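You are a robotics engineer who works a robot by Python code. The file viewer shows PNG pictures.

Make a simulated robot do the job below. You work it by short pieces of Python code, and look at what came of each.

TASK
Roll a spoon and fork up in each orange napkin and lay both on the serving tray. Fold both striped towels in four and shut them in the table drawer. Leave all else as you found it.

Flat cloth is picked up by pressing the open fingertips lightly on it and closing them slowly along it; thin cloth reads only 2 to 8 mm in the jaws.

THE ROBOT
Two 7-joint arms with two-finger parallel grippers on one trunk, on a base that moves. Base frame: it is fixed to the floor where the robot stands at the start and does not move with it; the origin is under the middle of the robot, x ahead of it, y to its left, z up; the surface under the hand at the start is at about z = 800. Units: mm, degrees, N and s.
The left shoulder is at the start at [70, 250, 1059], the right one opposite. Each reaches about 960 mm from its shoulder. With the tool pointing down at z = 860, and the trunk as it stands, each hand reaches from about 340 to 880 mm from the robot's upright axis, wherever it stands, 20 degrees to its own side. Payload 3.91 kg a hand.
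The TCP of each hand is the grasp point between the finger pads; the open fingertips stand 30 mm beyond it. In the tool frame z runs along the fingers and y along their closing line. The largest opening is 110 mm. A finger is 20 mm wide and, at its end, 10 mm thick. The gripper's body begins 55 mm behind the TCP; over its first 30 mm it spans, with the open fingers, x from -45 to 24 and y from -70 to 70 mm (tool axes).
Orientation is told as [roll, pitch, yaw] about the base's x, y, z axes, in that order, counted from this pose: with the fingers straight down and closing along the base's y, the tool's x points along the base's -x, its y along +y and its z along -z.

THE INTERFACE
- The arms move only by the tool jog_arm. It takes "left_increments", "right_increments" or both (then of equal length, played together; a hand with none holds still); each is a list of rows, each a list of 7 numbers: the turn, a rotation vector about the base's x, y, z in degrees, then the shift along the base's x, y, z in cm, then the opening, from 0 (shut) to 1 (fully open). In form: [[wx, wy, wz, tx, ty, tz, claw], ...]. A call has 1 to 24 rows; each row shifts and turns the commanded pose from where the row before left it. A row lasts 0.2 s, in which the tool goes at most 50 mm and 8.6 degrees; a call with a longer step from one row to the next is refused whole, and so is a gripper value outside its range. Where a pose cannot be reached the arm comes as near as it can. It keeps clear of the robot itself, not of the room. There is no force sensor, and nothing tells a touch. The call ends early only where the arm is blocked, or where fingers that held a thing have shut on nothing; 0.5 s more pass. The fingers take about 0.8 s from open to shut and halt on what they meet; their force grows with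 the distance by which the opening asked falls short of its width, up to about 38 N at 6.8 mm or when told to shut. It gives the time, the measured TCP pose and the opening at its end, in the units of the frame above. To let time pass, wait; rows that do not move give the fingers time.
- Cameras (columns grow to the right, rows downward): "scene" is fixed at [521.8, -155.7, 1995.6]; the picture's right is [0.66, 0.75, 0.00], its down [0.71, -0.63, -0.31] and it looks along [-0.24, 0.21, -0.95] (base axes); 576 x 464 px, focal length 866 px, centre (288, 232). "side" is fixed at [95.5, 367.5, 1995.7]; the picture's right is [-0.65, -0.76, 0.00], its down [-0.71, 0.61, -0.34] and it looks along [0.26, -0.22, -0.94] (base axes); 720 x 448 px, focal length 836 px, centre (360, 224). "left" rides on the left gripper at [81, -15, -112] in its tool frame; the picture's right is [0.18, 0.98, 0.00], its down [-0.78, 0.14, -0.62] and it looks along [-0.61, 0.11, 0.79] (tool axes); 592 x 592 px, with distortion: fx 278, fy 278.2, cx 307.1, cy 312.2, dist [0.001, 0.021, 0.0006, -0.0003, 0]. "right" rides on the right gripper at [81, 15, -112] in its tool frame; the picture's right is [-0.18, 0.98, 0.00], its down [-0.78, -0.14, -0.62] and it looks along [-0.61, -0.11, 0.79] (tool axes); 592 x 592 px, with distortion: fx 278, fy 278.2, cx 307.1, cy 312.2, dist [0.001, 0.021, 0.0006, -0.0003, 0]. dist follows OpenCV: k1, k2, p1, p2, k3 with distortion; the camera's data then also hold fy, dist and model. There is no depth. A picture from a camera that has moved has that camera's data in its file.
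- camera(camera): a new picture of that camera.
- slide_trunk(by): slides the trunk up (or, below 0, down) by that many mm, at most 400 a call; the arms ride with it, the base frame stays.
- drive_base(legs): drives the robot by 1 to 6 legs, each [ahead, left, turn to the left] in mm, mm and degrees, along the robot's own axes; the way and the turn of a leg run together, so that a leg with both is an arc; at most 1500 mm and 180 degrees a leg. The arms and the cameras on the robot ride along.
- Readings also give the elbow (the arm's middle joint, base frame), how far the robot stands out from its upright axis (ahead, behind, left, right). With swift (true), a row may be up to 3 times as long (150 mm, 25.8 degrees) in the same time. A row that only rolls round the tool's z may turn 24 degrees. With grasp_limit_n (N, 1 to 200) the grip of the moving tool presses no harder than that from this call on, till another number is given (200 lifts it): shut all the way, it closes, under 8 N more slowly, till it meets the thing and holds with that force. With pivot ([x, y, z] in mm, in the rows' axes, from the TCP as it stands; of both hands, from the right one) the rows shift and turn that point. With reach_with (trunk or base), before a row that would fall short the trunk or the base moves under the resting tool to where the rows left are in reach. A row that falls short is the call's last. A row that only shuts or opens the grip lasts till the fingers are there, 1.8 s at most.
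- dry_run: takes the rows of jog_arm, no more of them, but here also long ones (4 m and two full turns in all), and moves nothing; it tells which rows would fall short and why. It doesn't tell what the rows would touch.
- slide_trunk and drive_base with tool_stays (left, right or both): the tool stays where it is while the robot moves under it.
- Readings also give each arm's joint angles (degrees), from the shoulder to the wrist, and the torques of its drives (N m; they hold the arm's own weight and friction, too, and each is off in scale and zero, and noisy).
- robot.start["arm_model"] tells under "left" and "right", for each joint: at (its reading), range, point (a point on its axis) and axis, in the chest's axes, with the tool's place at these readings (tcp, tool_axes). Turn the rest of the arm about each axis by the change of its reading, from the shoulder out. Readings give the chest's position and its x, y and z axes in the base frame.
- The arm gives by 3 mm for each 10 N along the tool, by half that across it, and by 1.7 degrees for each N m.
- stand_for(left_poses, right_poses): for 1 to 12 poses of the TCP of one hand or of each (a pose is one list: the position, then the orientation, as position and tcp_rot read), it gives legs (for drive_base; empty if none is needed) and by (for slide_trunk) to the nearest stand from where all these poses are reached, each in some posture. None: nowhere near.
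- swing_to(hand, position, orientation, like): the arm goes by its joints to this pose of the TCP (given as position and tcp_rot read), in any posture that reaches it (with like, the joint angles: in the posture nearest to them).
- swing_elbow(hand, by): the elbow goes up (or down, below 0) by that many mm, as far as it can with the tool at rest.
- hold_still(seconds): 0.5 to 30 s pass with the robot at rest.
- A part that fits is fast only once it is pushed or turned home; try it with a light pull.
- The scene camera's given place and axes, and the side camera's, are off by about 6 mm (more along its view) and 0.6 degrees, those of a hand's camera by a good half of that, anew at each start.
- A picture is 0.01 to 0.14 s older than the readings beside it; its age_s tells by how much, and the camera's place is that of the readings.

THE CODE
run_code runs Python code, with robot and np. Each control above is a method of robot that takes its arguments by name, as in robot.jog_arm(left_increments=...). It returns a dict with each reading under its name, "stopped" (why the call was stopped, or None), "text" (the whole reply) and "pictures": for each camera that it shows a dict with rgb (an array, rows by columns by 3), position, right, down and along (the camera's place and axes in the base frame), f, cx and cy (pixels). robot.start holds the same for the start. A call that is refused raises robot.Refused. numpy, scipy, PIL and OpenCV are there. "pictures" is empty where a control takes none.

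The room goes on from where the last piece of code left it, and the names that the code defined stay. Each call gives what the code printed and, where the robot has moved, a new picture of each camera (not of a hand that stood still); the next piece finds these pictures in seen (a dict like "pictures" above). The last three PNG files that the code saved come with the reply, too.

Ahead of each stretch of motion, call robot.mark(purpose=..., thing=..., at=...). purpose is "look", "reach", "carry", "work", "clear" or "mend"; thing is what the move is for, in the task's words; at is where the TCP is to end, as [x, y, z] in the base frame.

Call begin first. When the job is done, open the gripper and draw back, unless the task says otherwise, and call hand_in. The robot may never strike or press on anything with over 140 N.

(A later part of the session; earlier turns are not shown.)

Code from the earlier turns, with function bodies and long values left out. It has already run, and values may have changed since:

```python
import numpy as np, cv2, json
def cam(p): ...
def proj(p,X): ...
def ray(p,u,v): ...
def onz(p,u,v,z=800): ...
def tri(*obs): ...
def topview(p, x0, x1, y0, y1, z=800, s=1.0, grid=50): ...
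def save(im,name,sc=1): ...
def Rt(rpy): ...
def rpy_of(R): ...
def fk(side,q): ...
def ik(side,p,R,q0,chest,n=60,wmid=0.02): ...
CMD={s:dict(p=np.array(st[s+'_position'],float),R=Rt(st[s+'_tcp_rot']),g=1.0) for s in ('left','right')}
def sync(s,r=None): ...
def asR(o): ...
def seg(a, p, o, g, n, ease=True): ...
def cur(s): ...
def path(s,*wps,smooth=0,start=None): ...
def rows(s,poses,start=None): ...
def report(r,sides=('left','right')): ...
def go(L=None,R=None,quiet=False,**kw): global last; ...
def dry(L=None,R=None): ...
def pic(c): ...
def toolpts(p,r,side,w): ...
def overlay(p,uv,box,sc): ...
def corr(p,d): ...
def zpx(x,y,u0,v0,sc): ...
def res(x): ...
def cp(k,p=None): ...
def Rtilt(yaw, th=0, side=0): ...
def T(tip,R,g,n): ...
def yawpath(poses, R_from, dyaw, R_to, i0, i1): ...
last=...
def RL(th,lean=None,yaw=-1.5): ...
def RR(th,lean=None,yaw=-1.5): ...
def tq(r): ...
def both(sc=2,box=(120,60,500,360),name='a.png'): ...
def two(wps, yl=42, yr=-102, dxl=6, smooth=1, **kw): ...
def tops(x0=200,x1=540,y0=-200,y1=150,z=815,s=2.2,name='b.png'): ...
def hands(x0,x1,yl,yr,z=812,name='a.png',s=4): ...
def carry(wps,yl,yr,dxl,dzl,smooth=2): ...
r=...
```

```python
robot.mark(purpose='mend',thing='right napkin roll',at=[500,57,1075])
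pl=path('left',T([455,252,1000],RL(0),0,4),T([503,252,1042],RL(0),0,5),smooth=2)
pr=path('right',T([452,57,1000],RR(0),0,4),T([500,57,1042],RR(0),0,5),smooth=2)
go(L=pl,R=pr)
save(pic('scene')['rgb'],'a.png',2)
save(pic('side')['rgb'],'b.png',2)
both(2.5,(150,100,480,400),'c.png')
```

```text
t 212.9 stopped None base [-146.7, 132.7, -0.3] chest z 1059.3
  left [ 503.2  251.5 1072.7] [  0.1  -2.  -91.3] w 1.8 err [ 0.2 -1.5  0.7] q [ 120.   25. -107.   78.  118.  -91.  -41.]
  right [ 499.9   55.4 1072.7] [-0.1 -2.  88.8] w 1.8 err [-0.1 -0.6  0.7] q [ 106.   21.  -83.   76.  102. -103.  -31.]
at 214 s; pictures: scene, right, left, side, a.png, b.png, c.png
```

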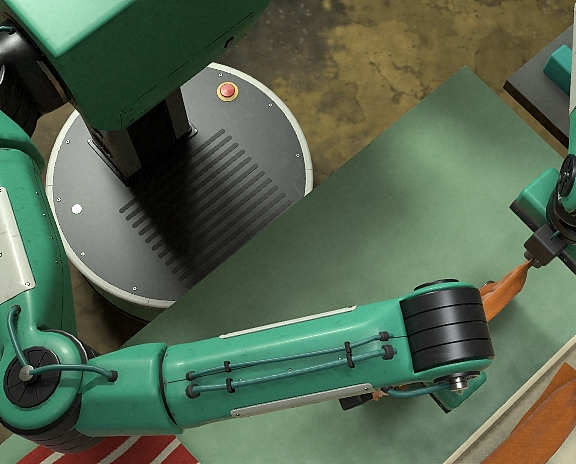

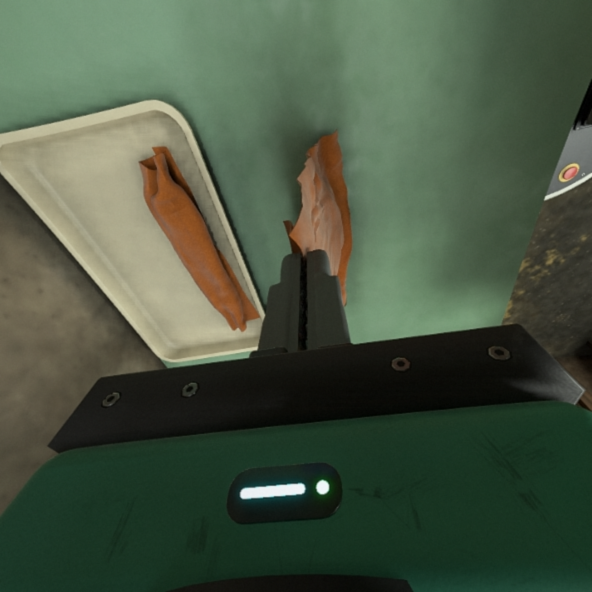

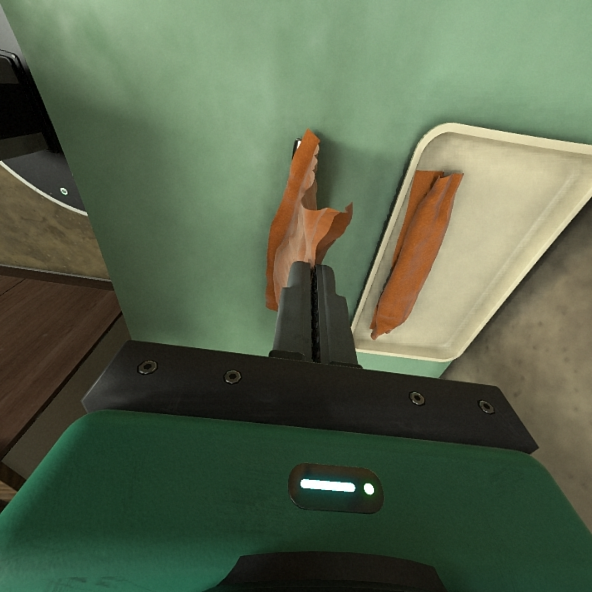

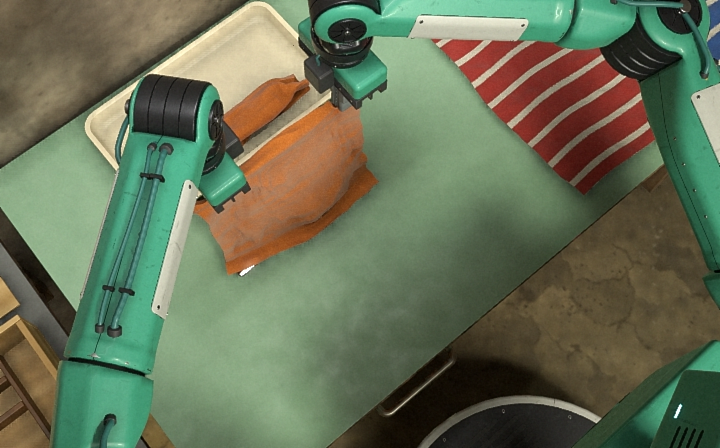

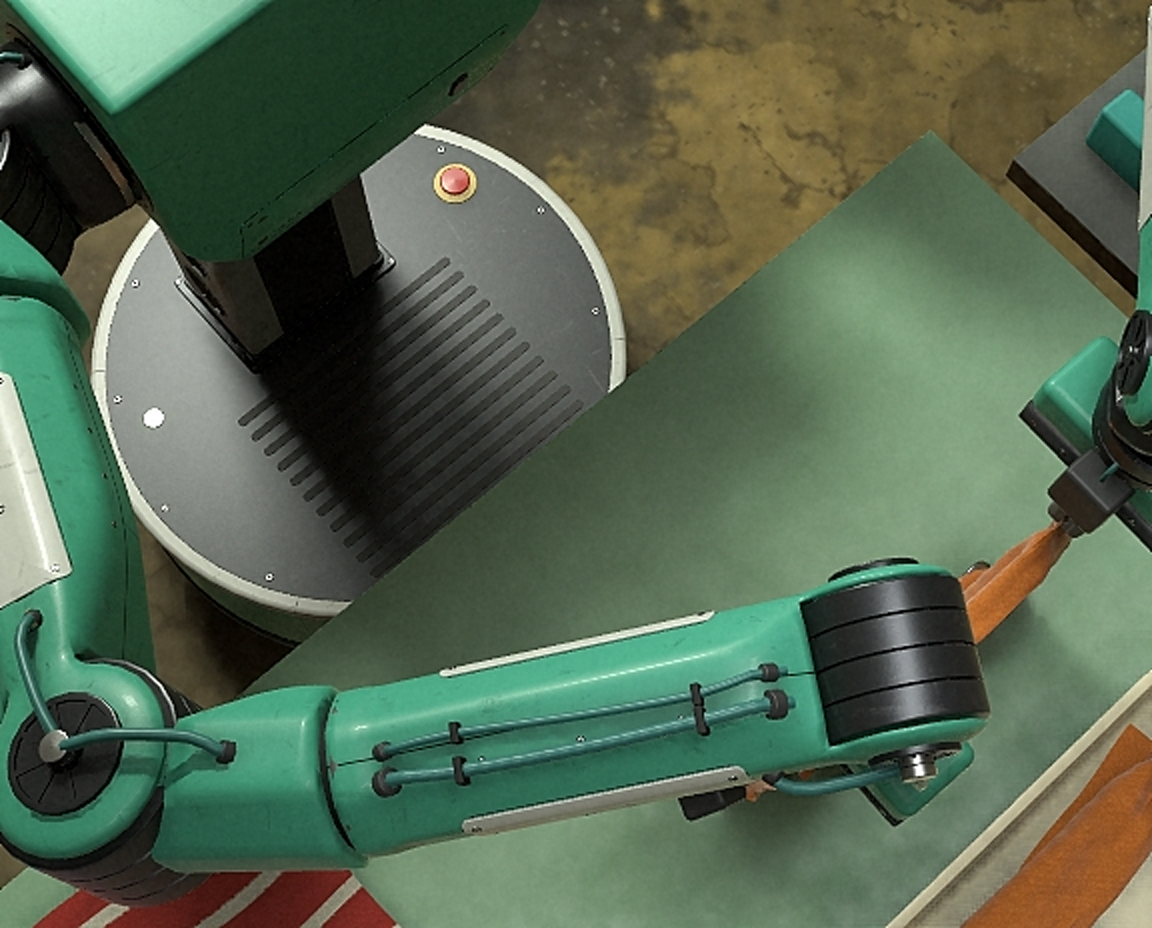

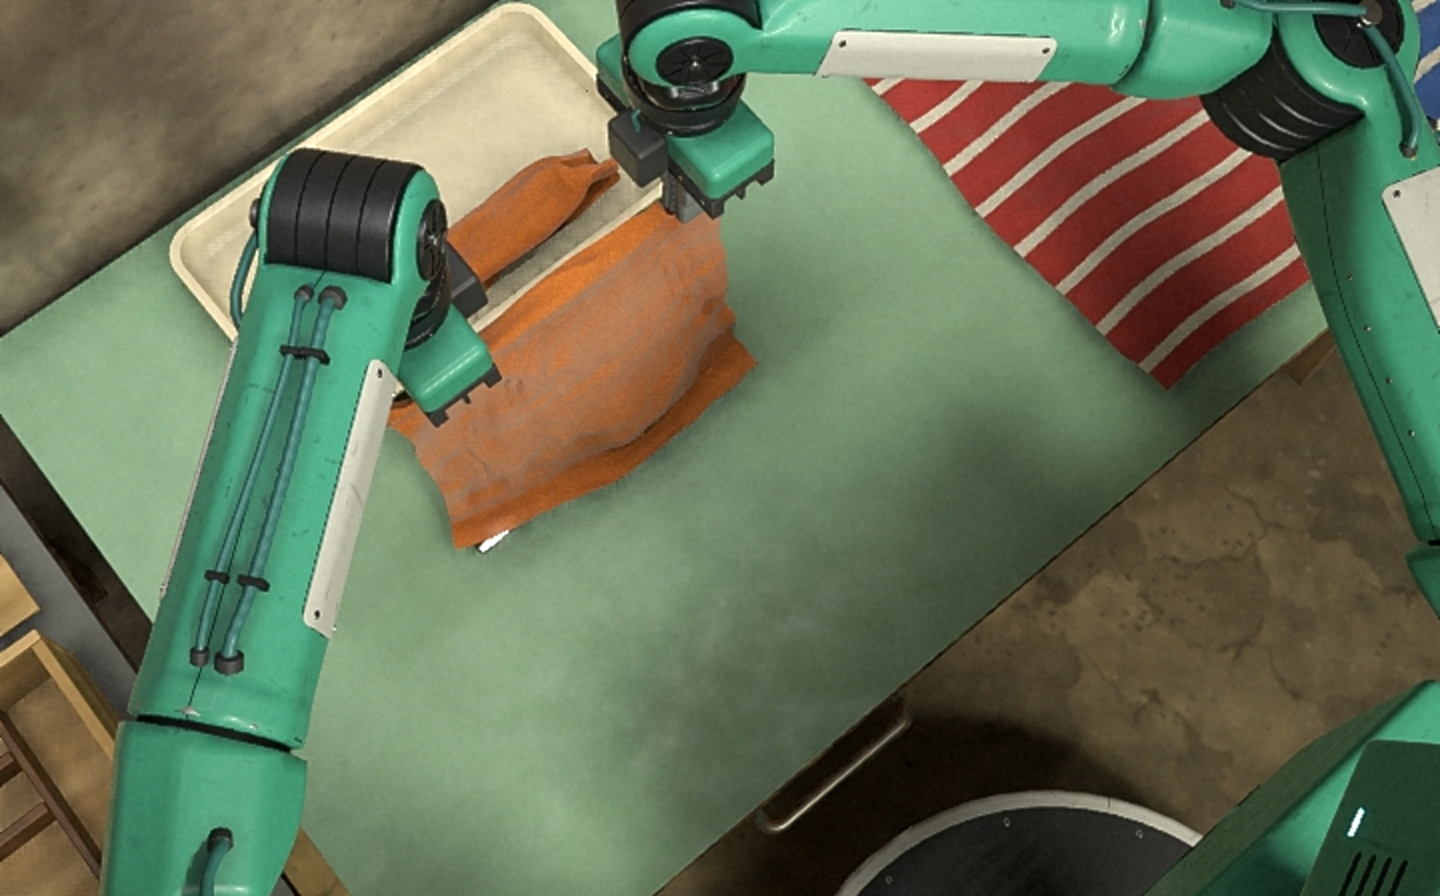

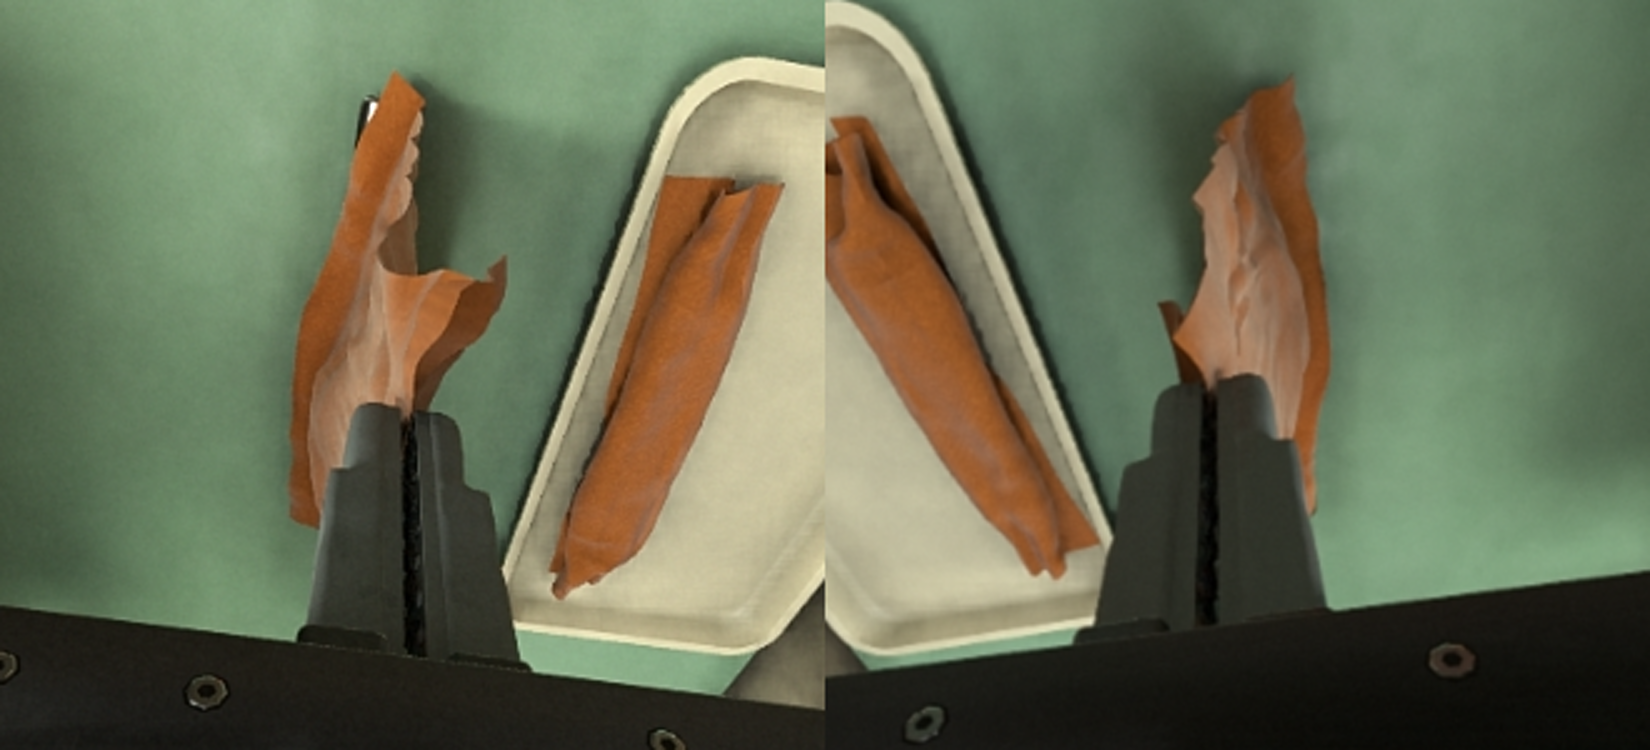

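```python
robot.mark(purpose='mend',thing='right napkin',at=[545,-140,1130])
pl=path('left',T([515,250,1105],RL(0),0,3),T([530,150,1112],RL(0),0,4),T([543,55,1100],RL(0),0,4),smooth=2)
pr=path('right',T([512,55,1105],RR(0),0,3),T([527,-45,1112],RR(0),0,4),T([540,-140,1100],RR(0),0,4),smooth=2)
r=dry(L=pl,R=pr)
pl2=path('left',T([500,55,1040],RL(0),0,3),T([273,55,812],RL(0),0,10),start=pl[-1])
pr2=path('right',T([497,-140,1040],RR(0),0,3),T([270,-140,812],RR(0),0,10),start=pr[-1])
r=dry(L=pl+pl2,R=pr+pr2)
```

```text
every row is in reach
every row is in reach
at 214 s; pictures: scene, side
```

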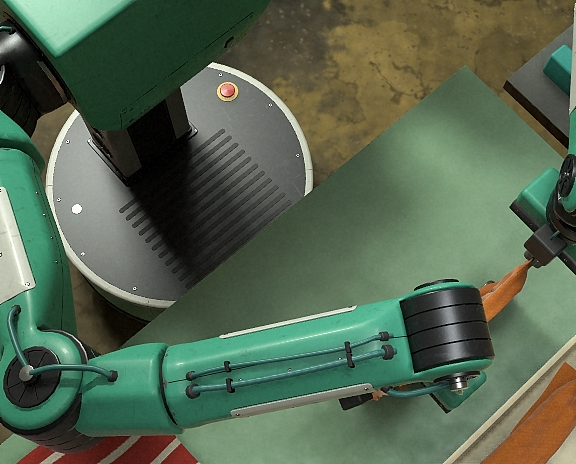

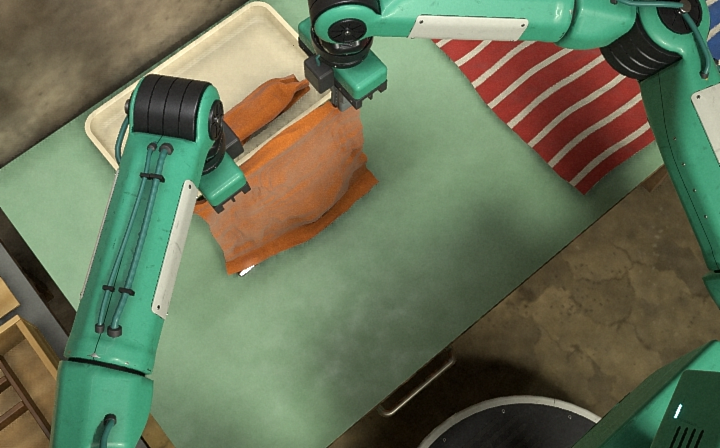

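```python
go(L=pl,R=pr)
save(pic('side')['rgb'],'b.png',2)
both(2.5,(130,60,480,400),'c.png')
```

```text
t 216.8 stopped None base [-146.7, 132.7, -0.3] chest z 1058.2
  left [ 543.1   54.7 1131.1] [  0.1  -2.  -91.6] w 1.8 err [ 0.1 -1.3  1.1] q [ 118.   -8. -104.   38.  122. -100.  -46.]
  right [ 540.1 -141.5 1130.2] [ 0.  -1.7 88.3] w 1.8 err [ 0.1 -0.5  0.2] q [ 114.   34.  -91.   66.  105. -108.  -54.]
at 218 s; pictures: scene, right, left, side, b.png, c.png
```

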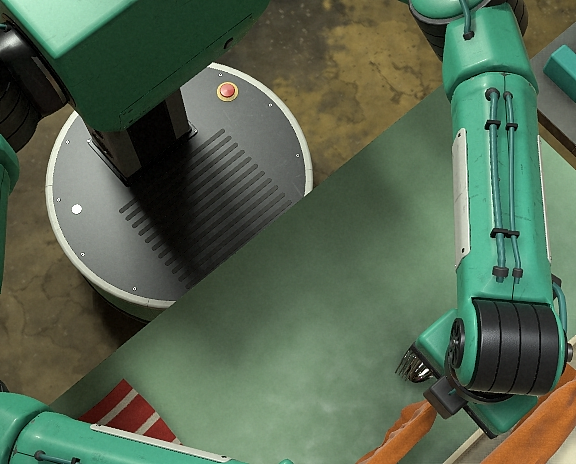

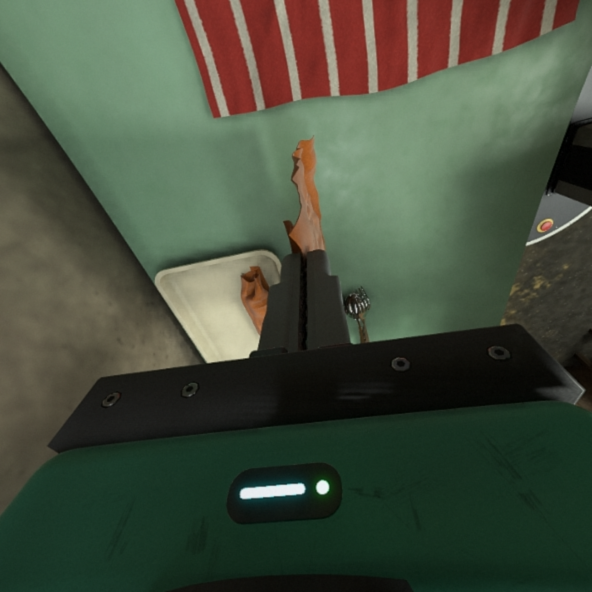

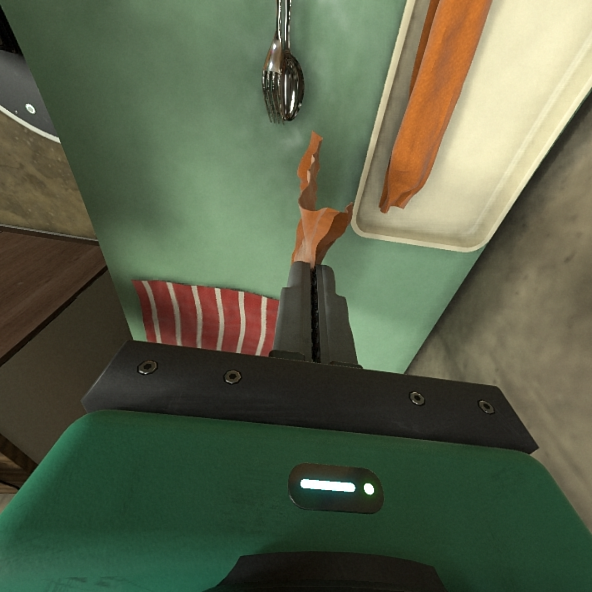

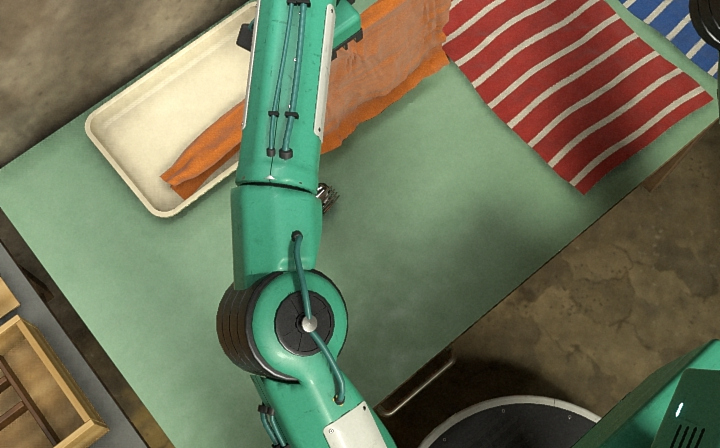

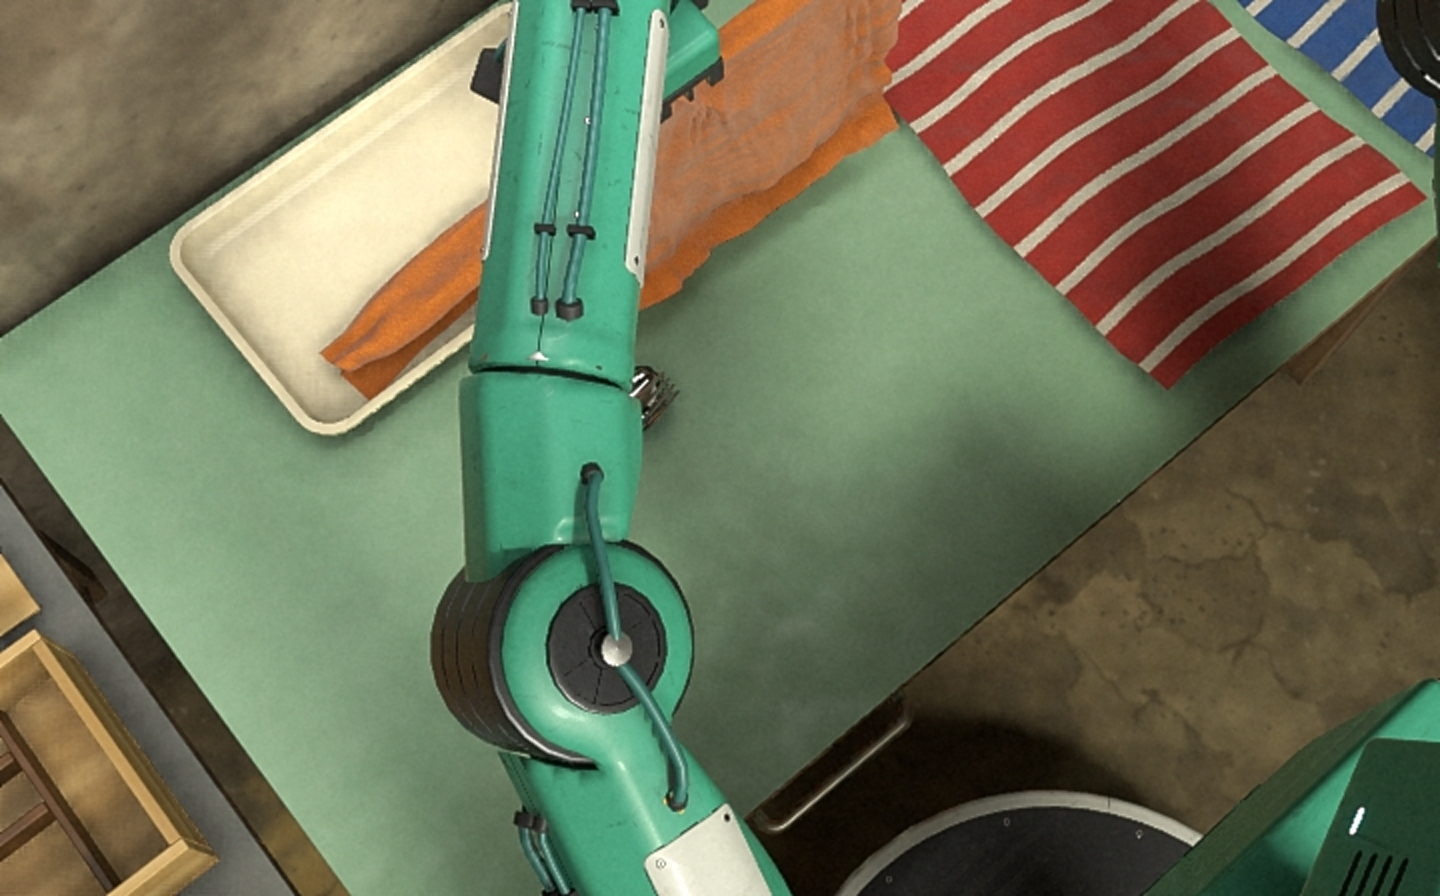

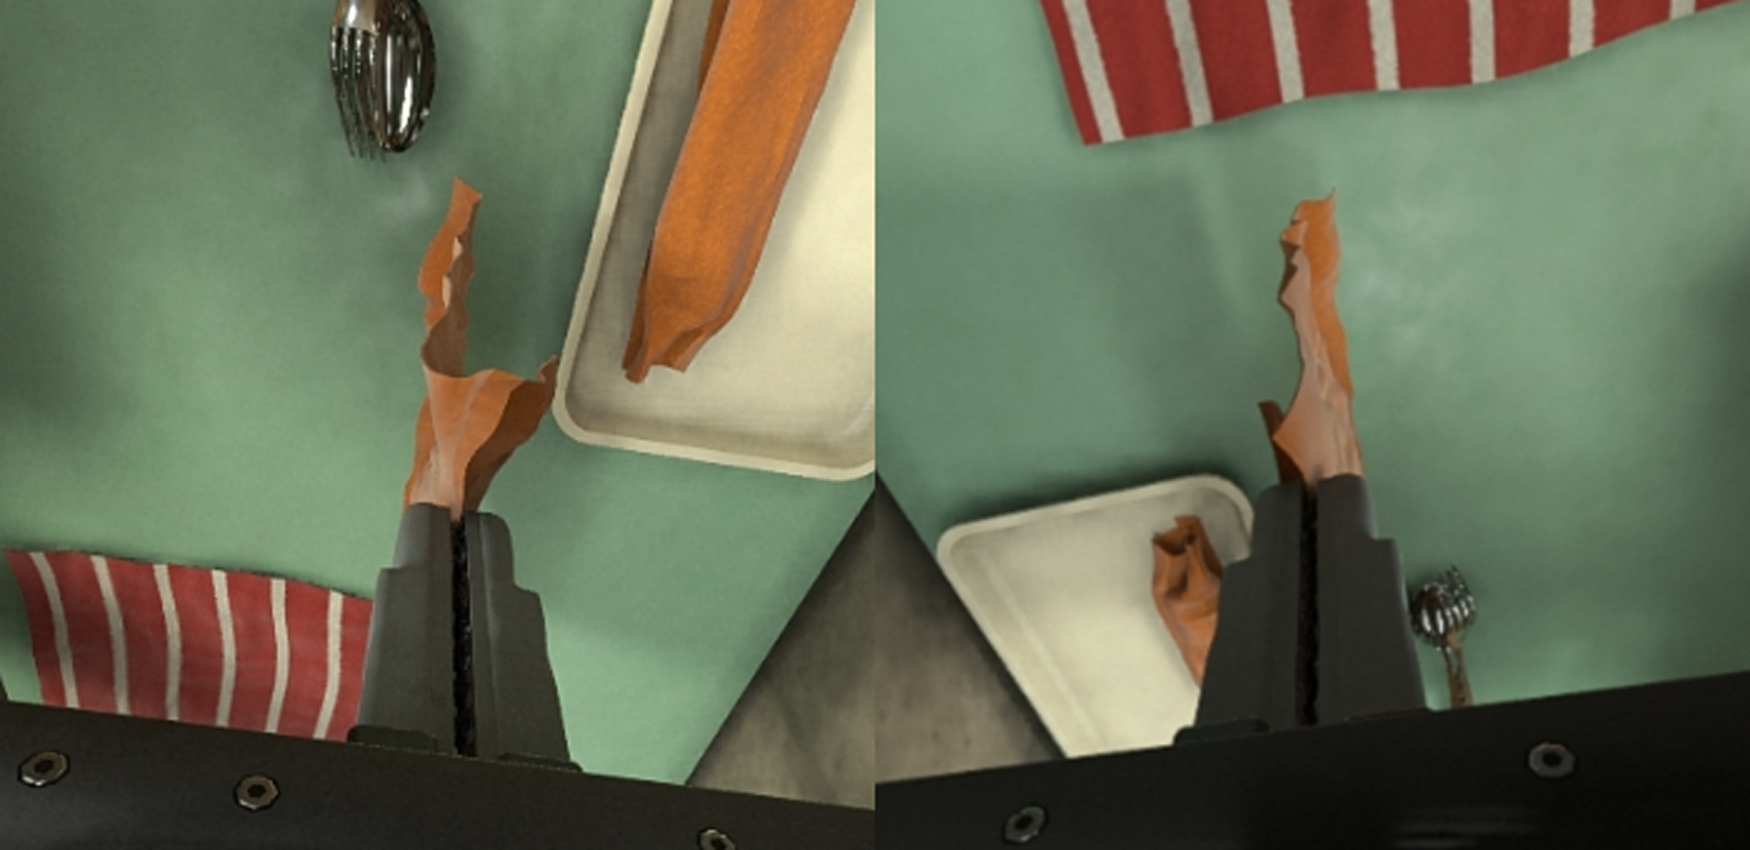

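```python
pL=cp('left');pR=cp('right');pS=cp('side')
print('tines',onz(pL,276,123,810),'spoon tip',onz(pL,289,121,810))
save(np.hstack([topview(pL,200,660,-260,220,z=806,s=1.8,grid=50),topview(pR,200,660,-260,220,z=806,s=1.8,grid=50)]),'a.png')
print('corner L', tri((pL,314,131),(pS,318,152)) )
print('corner R', tri((pR,313,137),(pS,448,63)) )
```

```text
tines [490.63530979  91.65853296 810.        ] spoon tip [506.92772497  96.28144478 810.        ]
corner L (array([535.16991254,  88.32929839, 870.71730589]), [9.9, 9.9])
corner R (array([ 522.31694039, -169.37189073,  868.72404263]), [2.4, 2.4])
at 218 s; pictures: a.png
```

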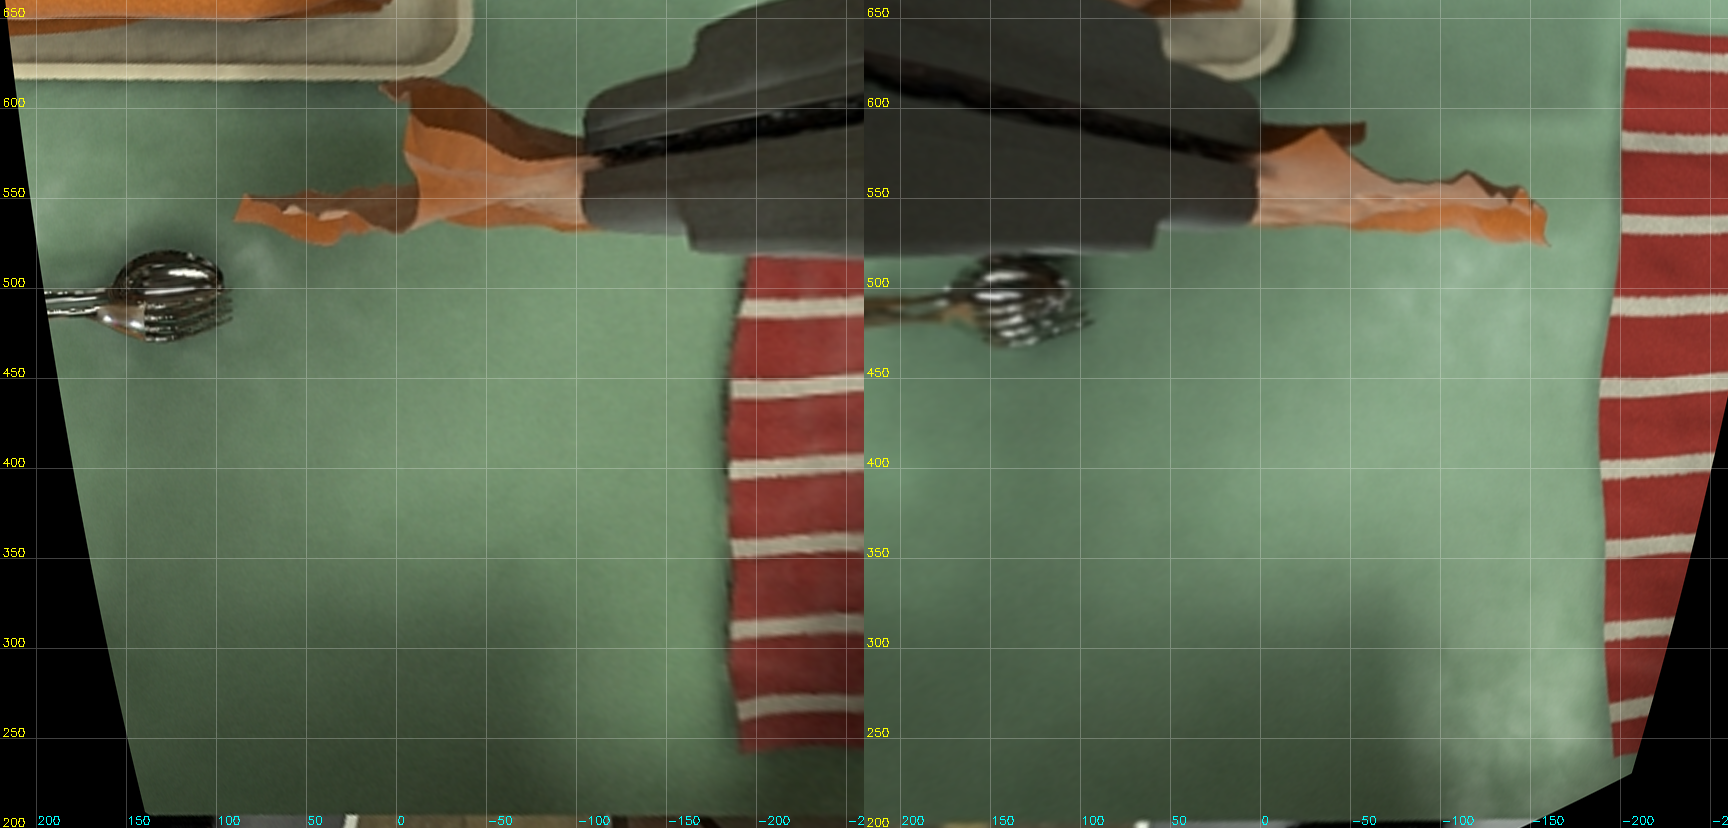

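```python
robot.mark(purpose='mend',thing='right napkin',at=[285,-144,835])
pl=path('left',T([545,52,1045],RL(0),0,3),T([335,52,832],RL(0),0,11),T([288,52,806.5],RL(0),0,4),smooth=2)
pr=path('right',T([542,-144,1045],RR(0),0,3),T([332,-144,832],RR(0),0,11),T([285,-144,806.5],RR(0),0,4),smooth=2)
go(L=pl,R=pr)
tops(200,640,-230,300,z=805,s=1.6)
both(2.5,(130,60,480,400),'c.png')
```

```text
t 221.7 stopped None base [-146.7, 132.7, -0.3] chest z 1058.1
  left [287.3  51.  838.8] [  0.2  -2.  -91.5] w 1.8 err [-0.7 -2.   2.3] q [ 112.    4. -116.  108.  105.  -60.    4.]
  right [ 284.2 -146.4  837.1] [-0.1 -2.  88.6] w 1.8 err [-0.8 -1.4  0.6] q [  95.   66. -101.  130.   88.  -82.  -24.]
at 222 s; pictures: scene, right, left, side, b.png, c.png
```

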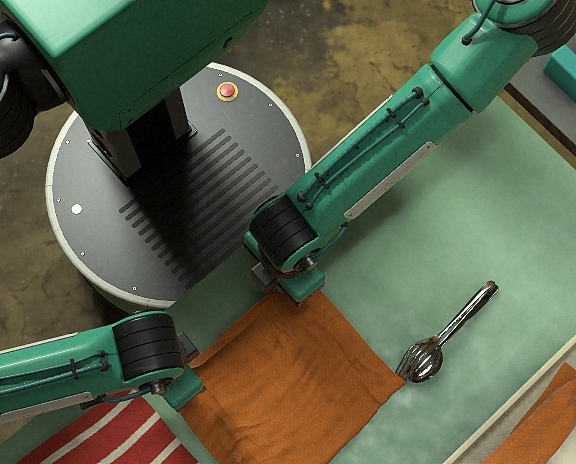

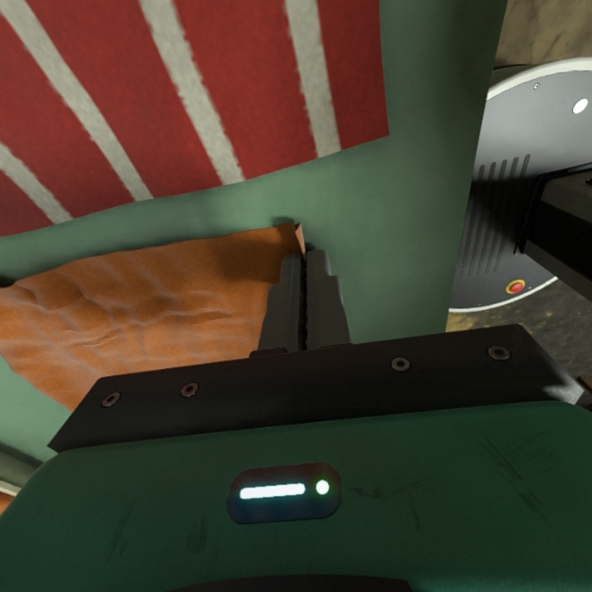

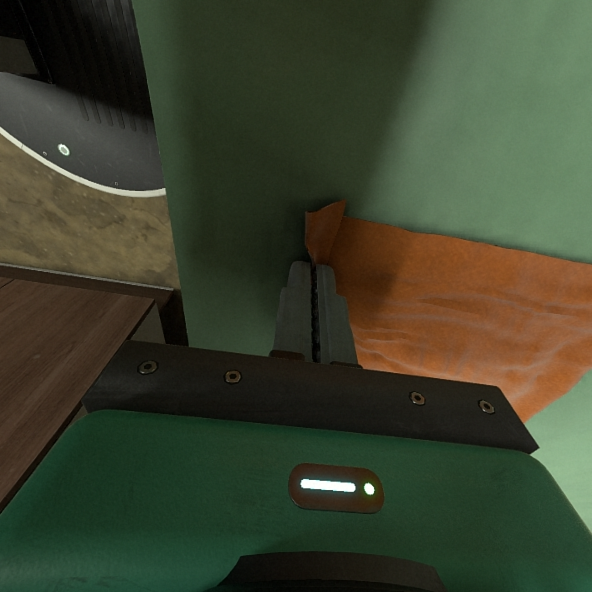

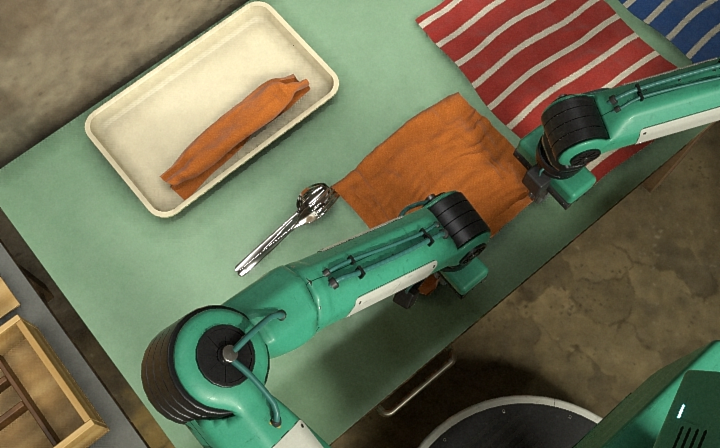

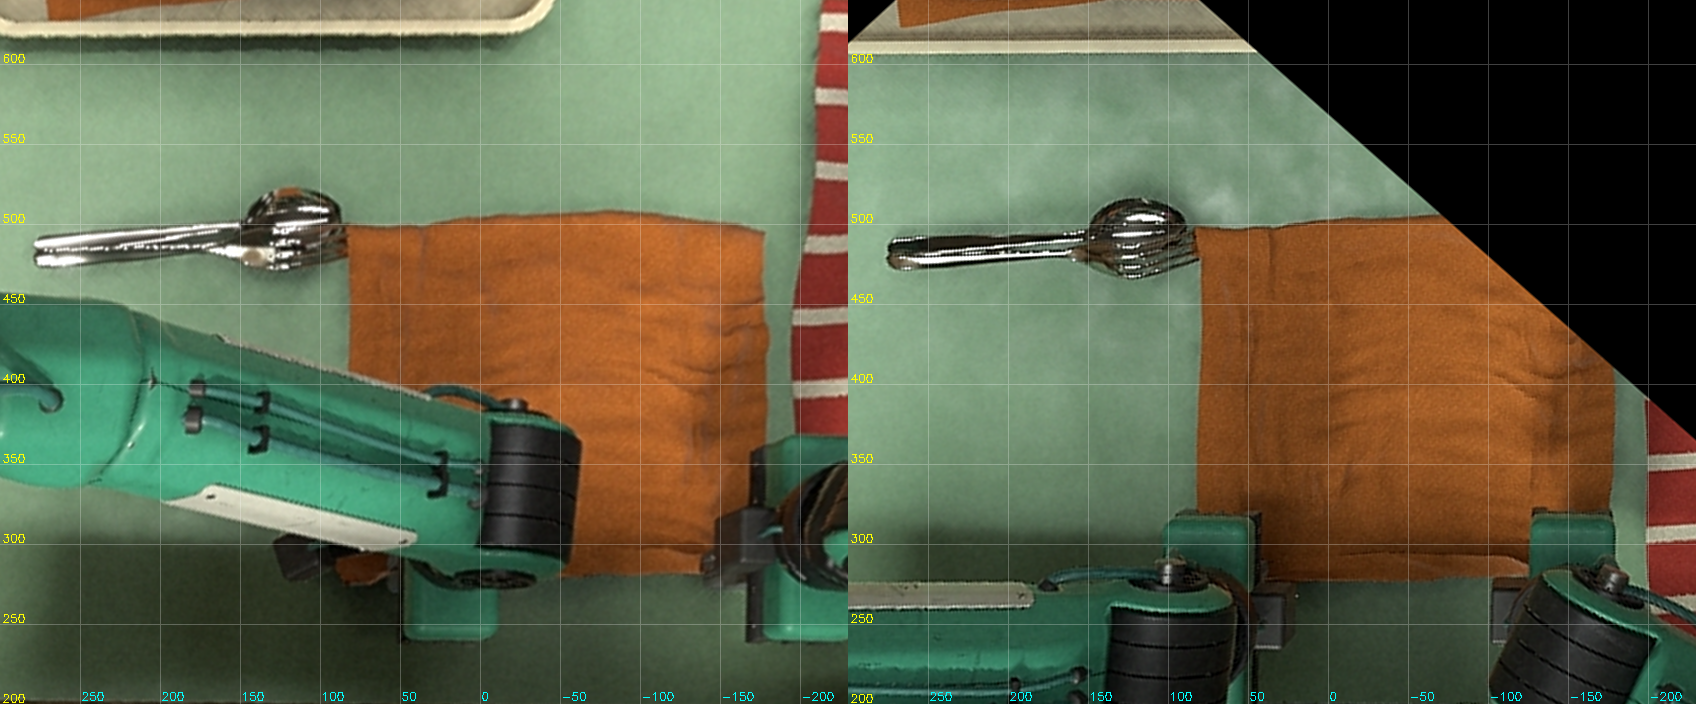

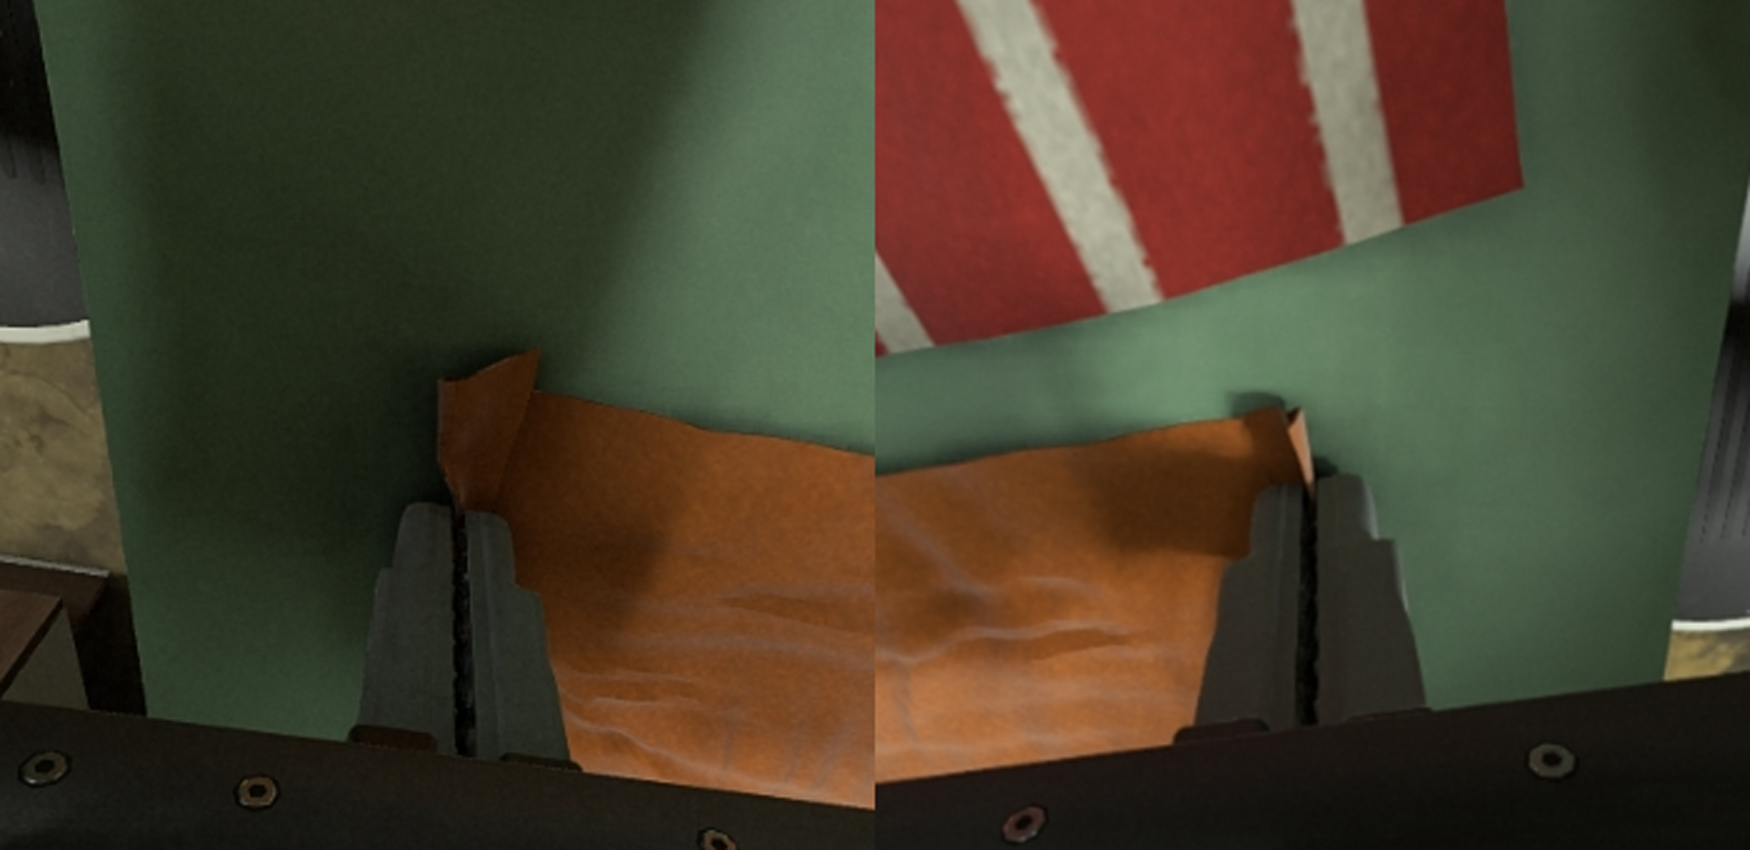

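```python
robot.mark(purpose='mend',thing='spoon and fork',at=[490,190,900])
pl=path('left',T([284,52,805.5],RL(0),14,2),T([250,52,806],RL(0),14,3),T([246,60,850],RL(0),20,2),T([400,150,890],RL(0),30,5),T([491,188,872],RL(0,lean=0,yaw=3),34,5),smooth=1)
pr=path('right',T([281,-144,806.5],RR(0),14,2),T([247,-144,807],RR(0),14,3),T([243,-150,850],RR(0),20,2),T([380,-190,900],RR(0),24,5),T([470,-200,900],RR(0),24,5),smooth=1)
go(L=pl,R=pr)
tops(200,640,-230,300,z=805,s=1.6)
save(topview(cp('left'),430,560,60,310,z=808,s=6,grid=20),'a.png')
```

```text
t 226.6 stopped None base [-146.7, 132.7, -0.3] chest z 1058.7
  left [490.3 186.7 903.1] [  0.1   0.  -87. ] w 32.7 err [-0.7 -1.3  1.1] q [ 111.   18. -115.   85.  112.  -74.  -27.]
  right [ 470.4 -200.9  929.5] [-0.2 -2.2 88.6] w 23.1 err [ 0.4  0.1 -0.5] q [101.  54. -97.  94.  98. -90. -48.]
at 227 s; pictures: scene, right, left, side, b.png, a.png
```

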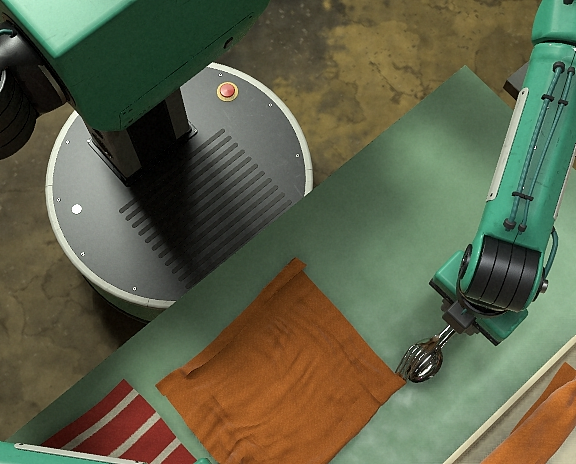

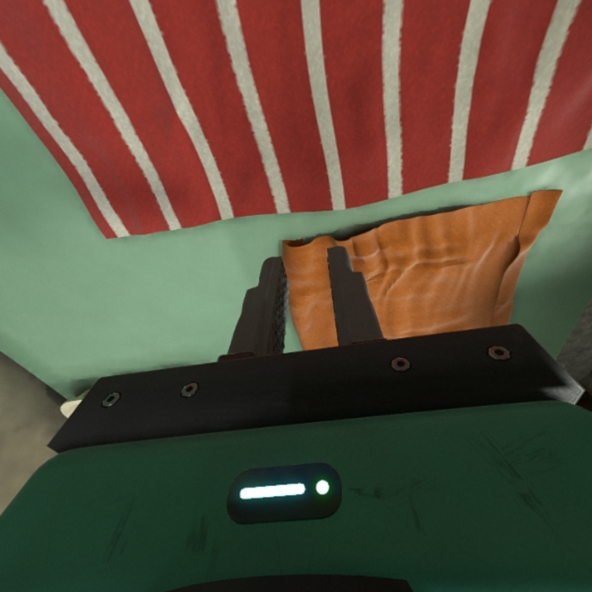

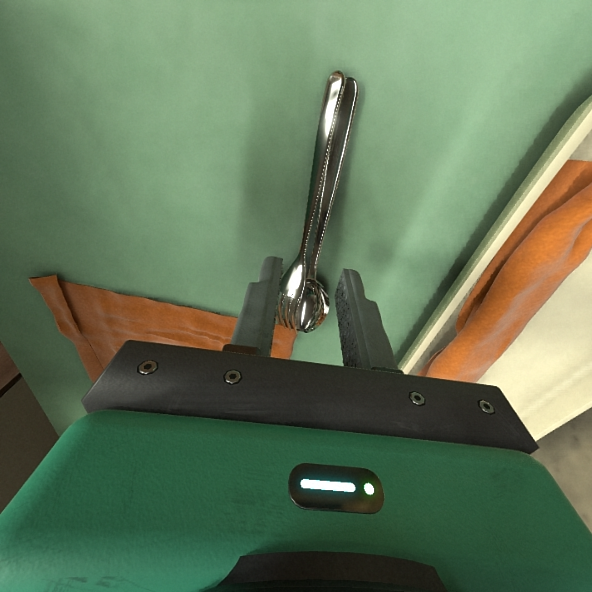

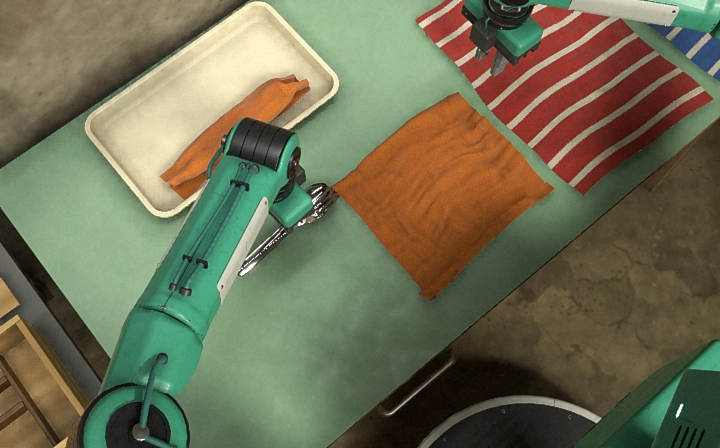

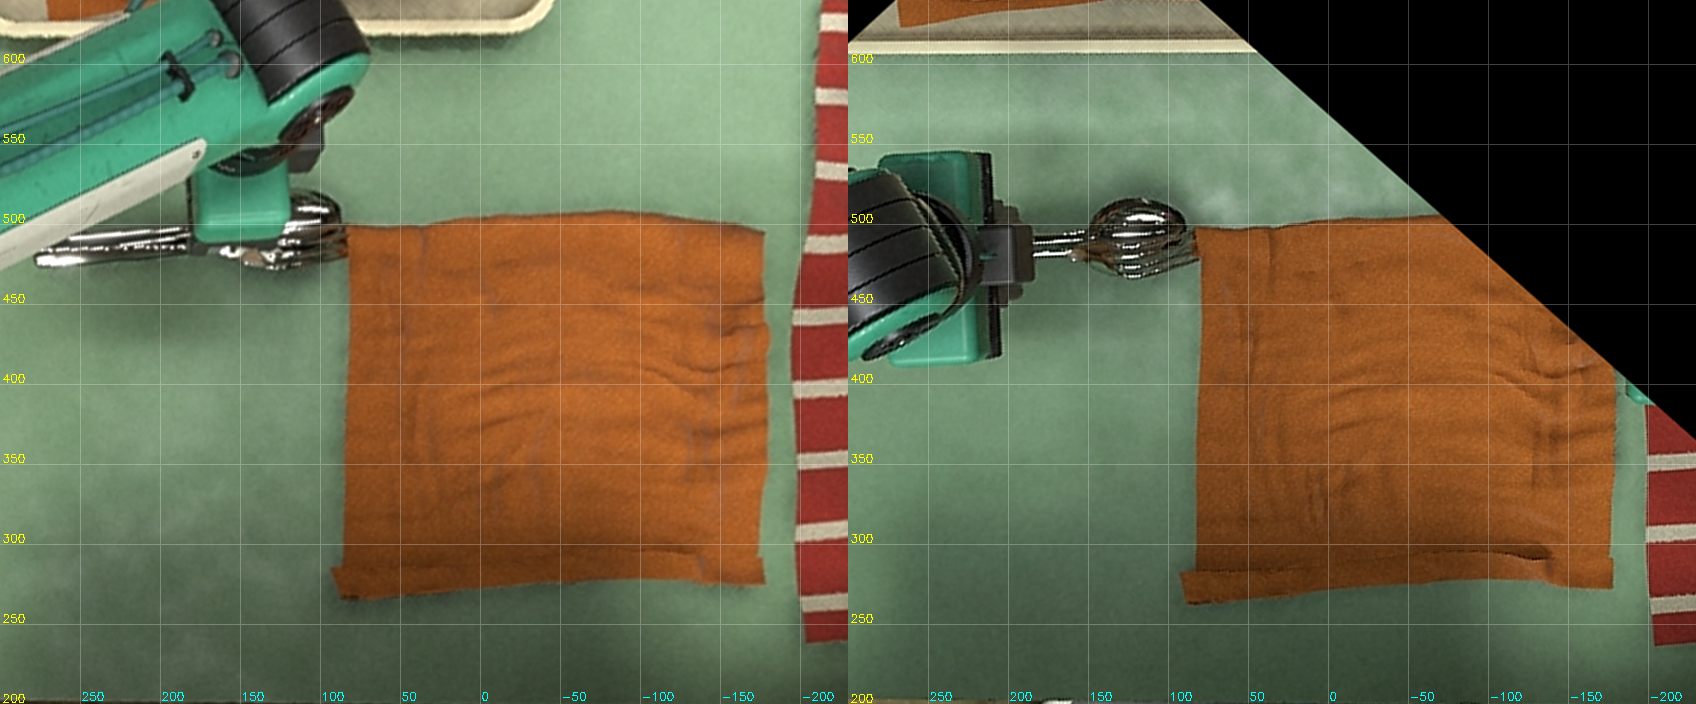

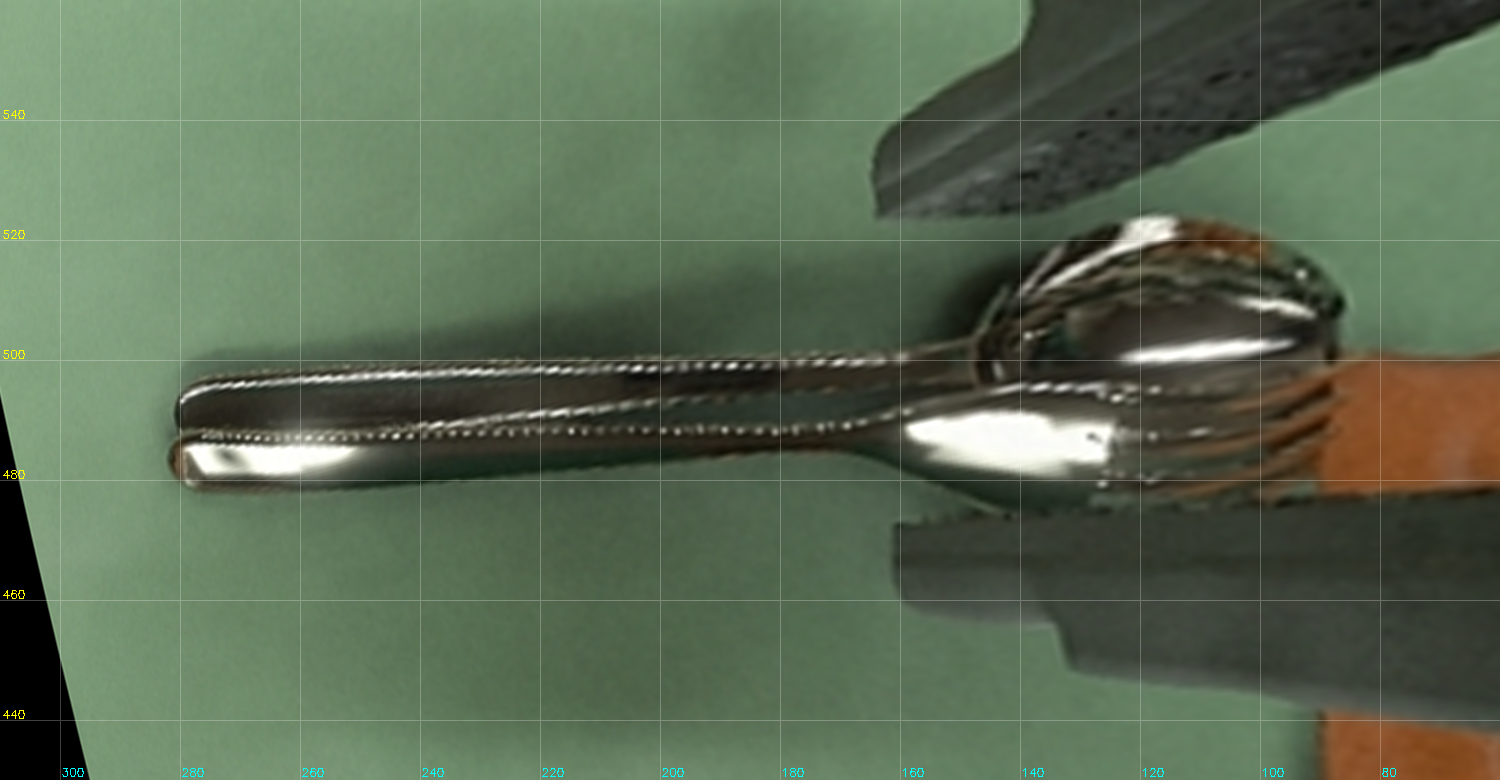

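```python
robot.mark(purpose='reach',thing='spoon and fork',at=[492,184,835])
Rg=RL(0,lean=0,yaw=3)
go(L=path('left',T([492.5,184.5,812],Rg,28,4),T([492.5,184.5,804.5],Rg,28,2),T([492.5,184.5,804.5],Rg,0,5)),grasp_limit_n=38)
save(pic('left')['rgb'][0:400,150:480],'a.png',2.5)
```

```text
t 230.1 stopped None base [-146.7, 132.7, -0.3] chest z 1058.5
  left [492.4 183.4 836. ] [  0.1   0.1 -87.1] w 2.7 err [-0.1 -1.1  1.5] q [ 106.   17. -118.   84.  108.  -69.  -26.]
at 230 s; pictures: scene, left, side, a.png
```

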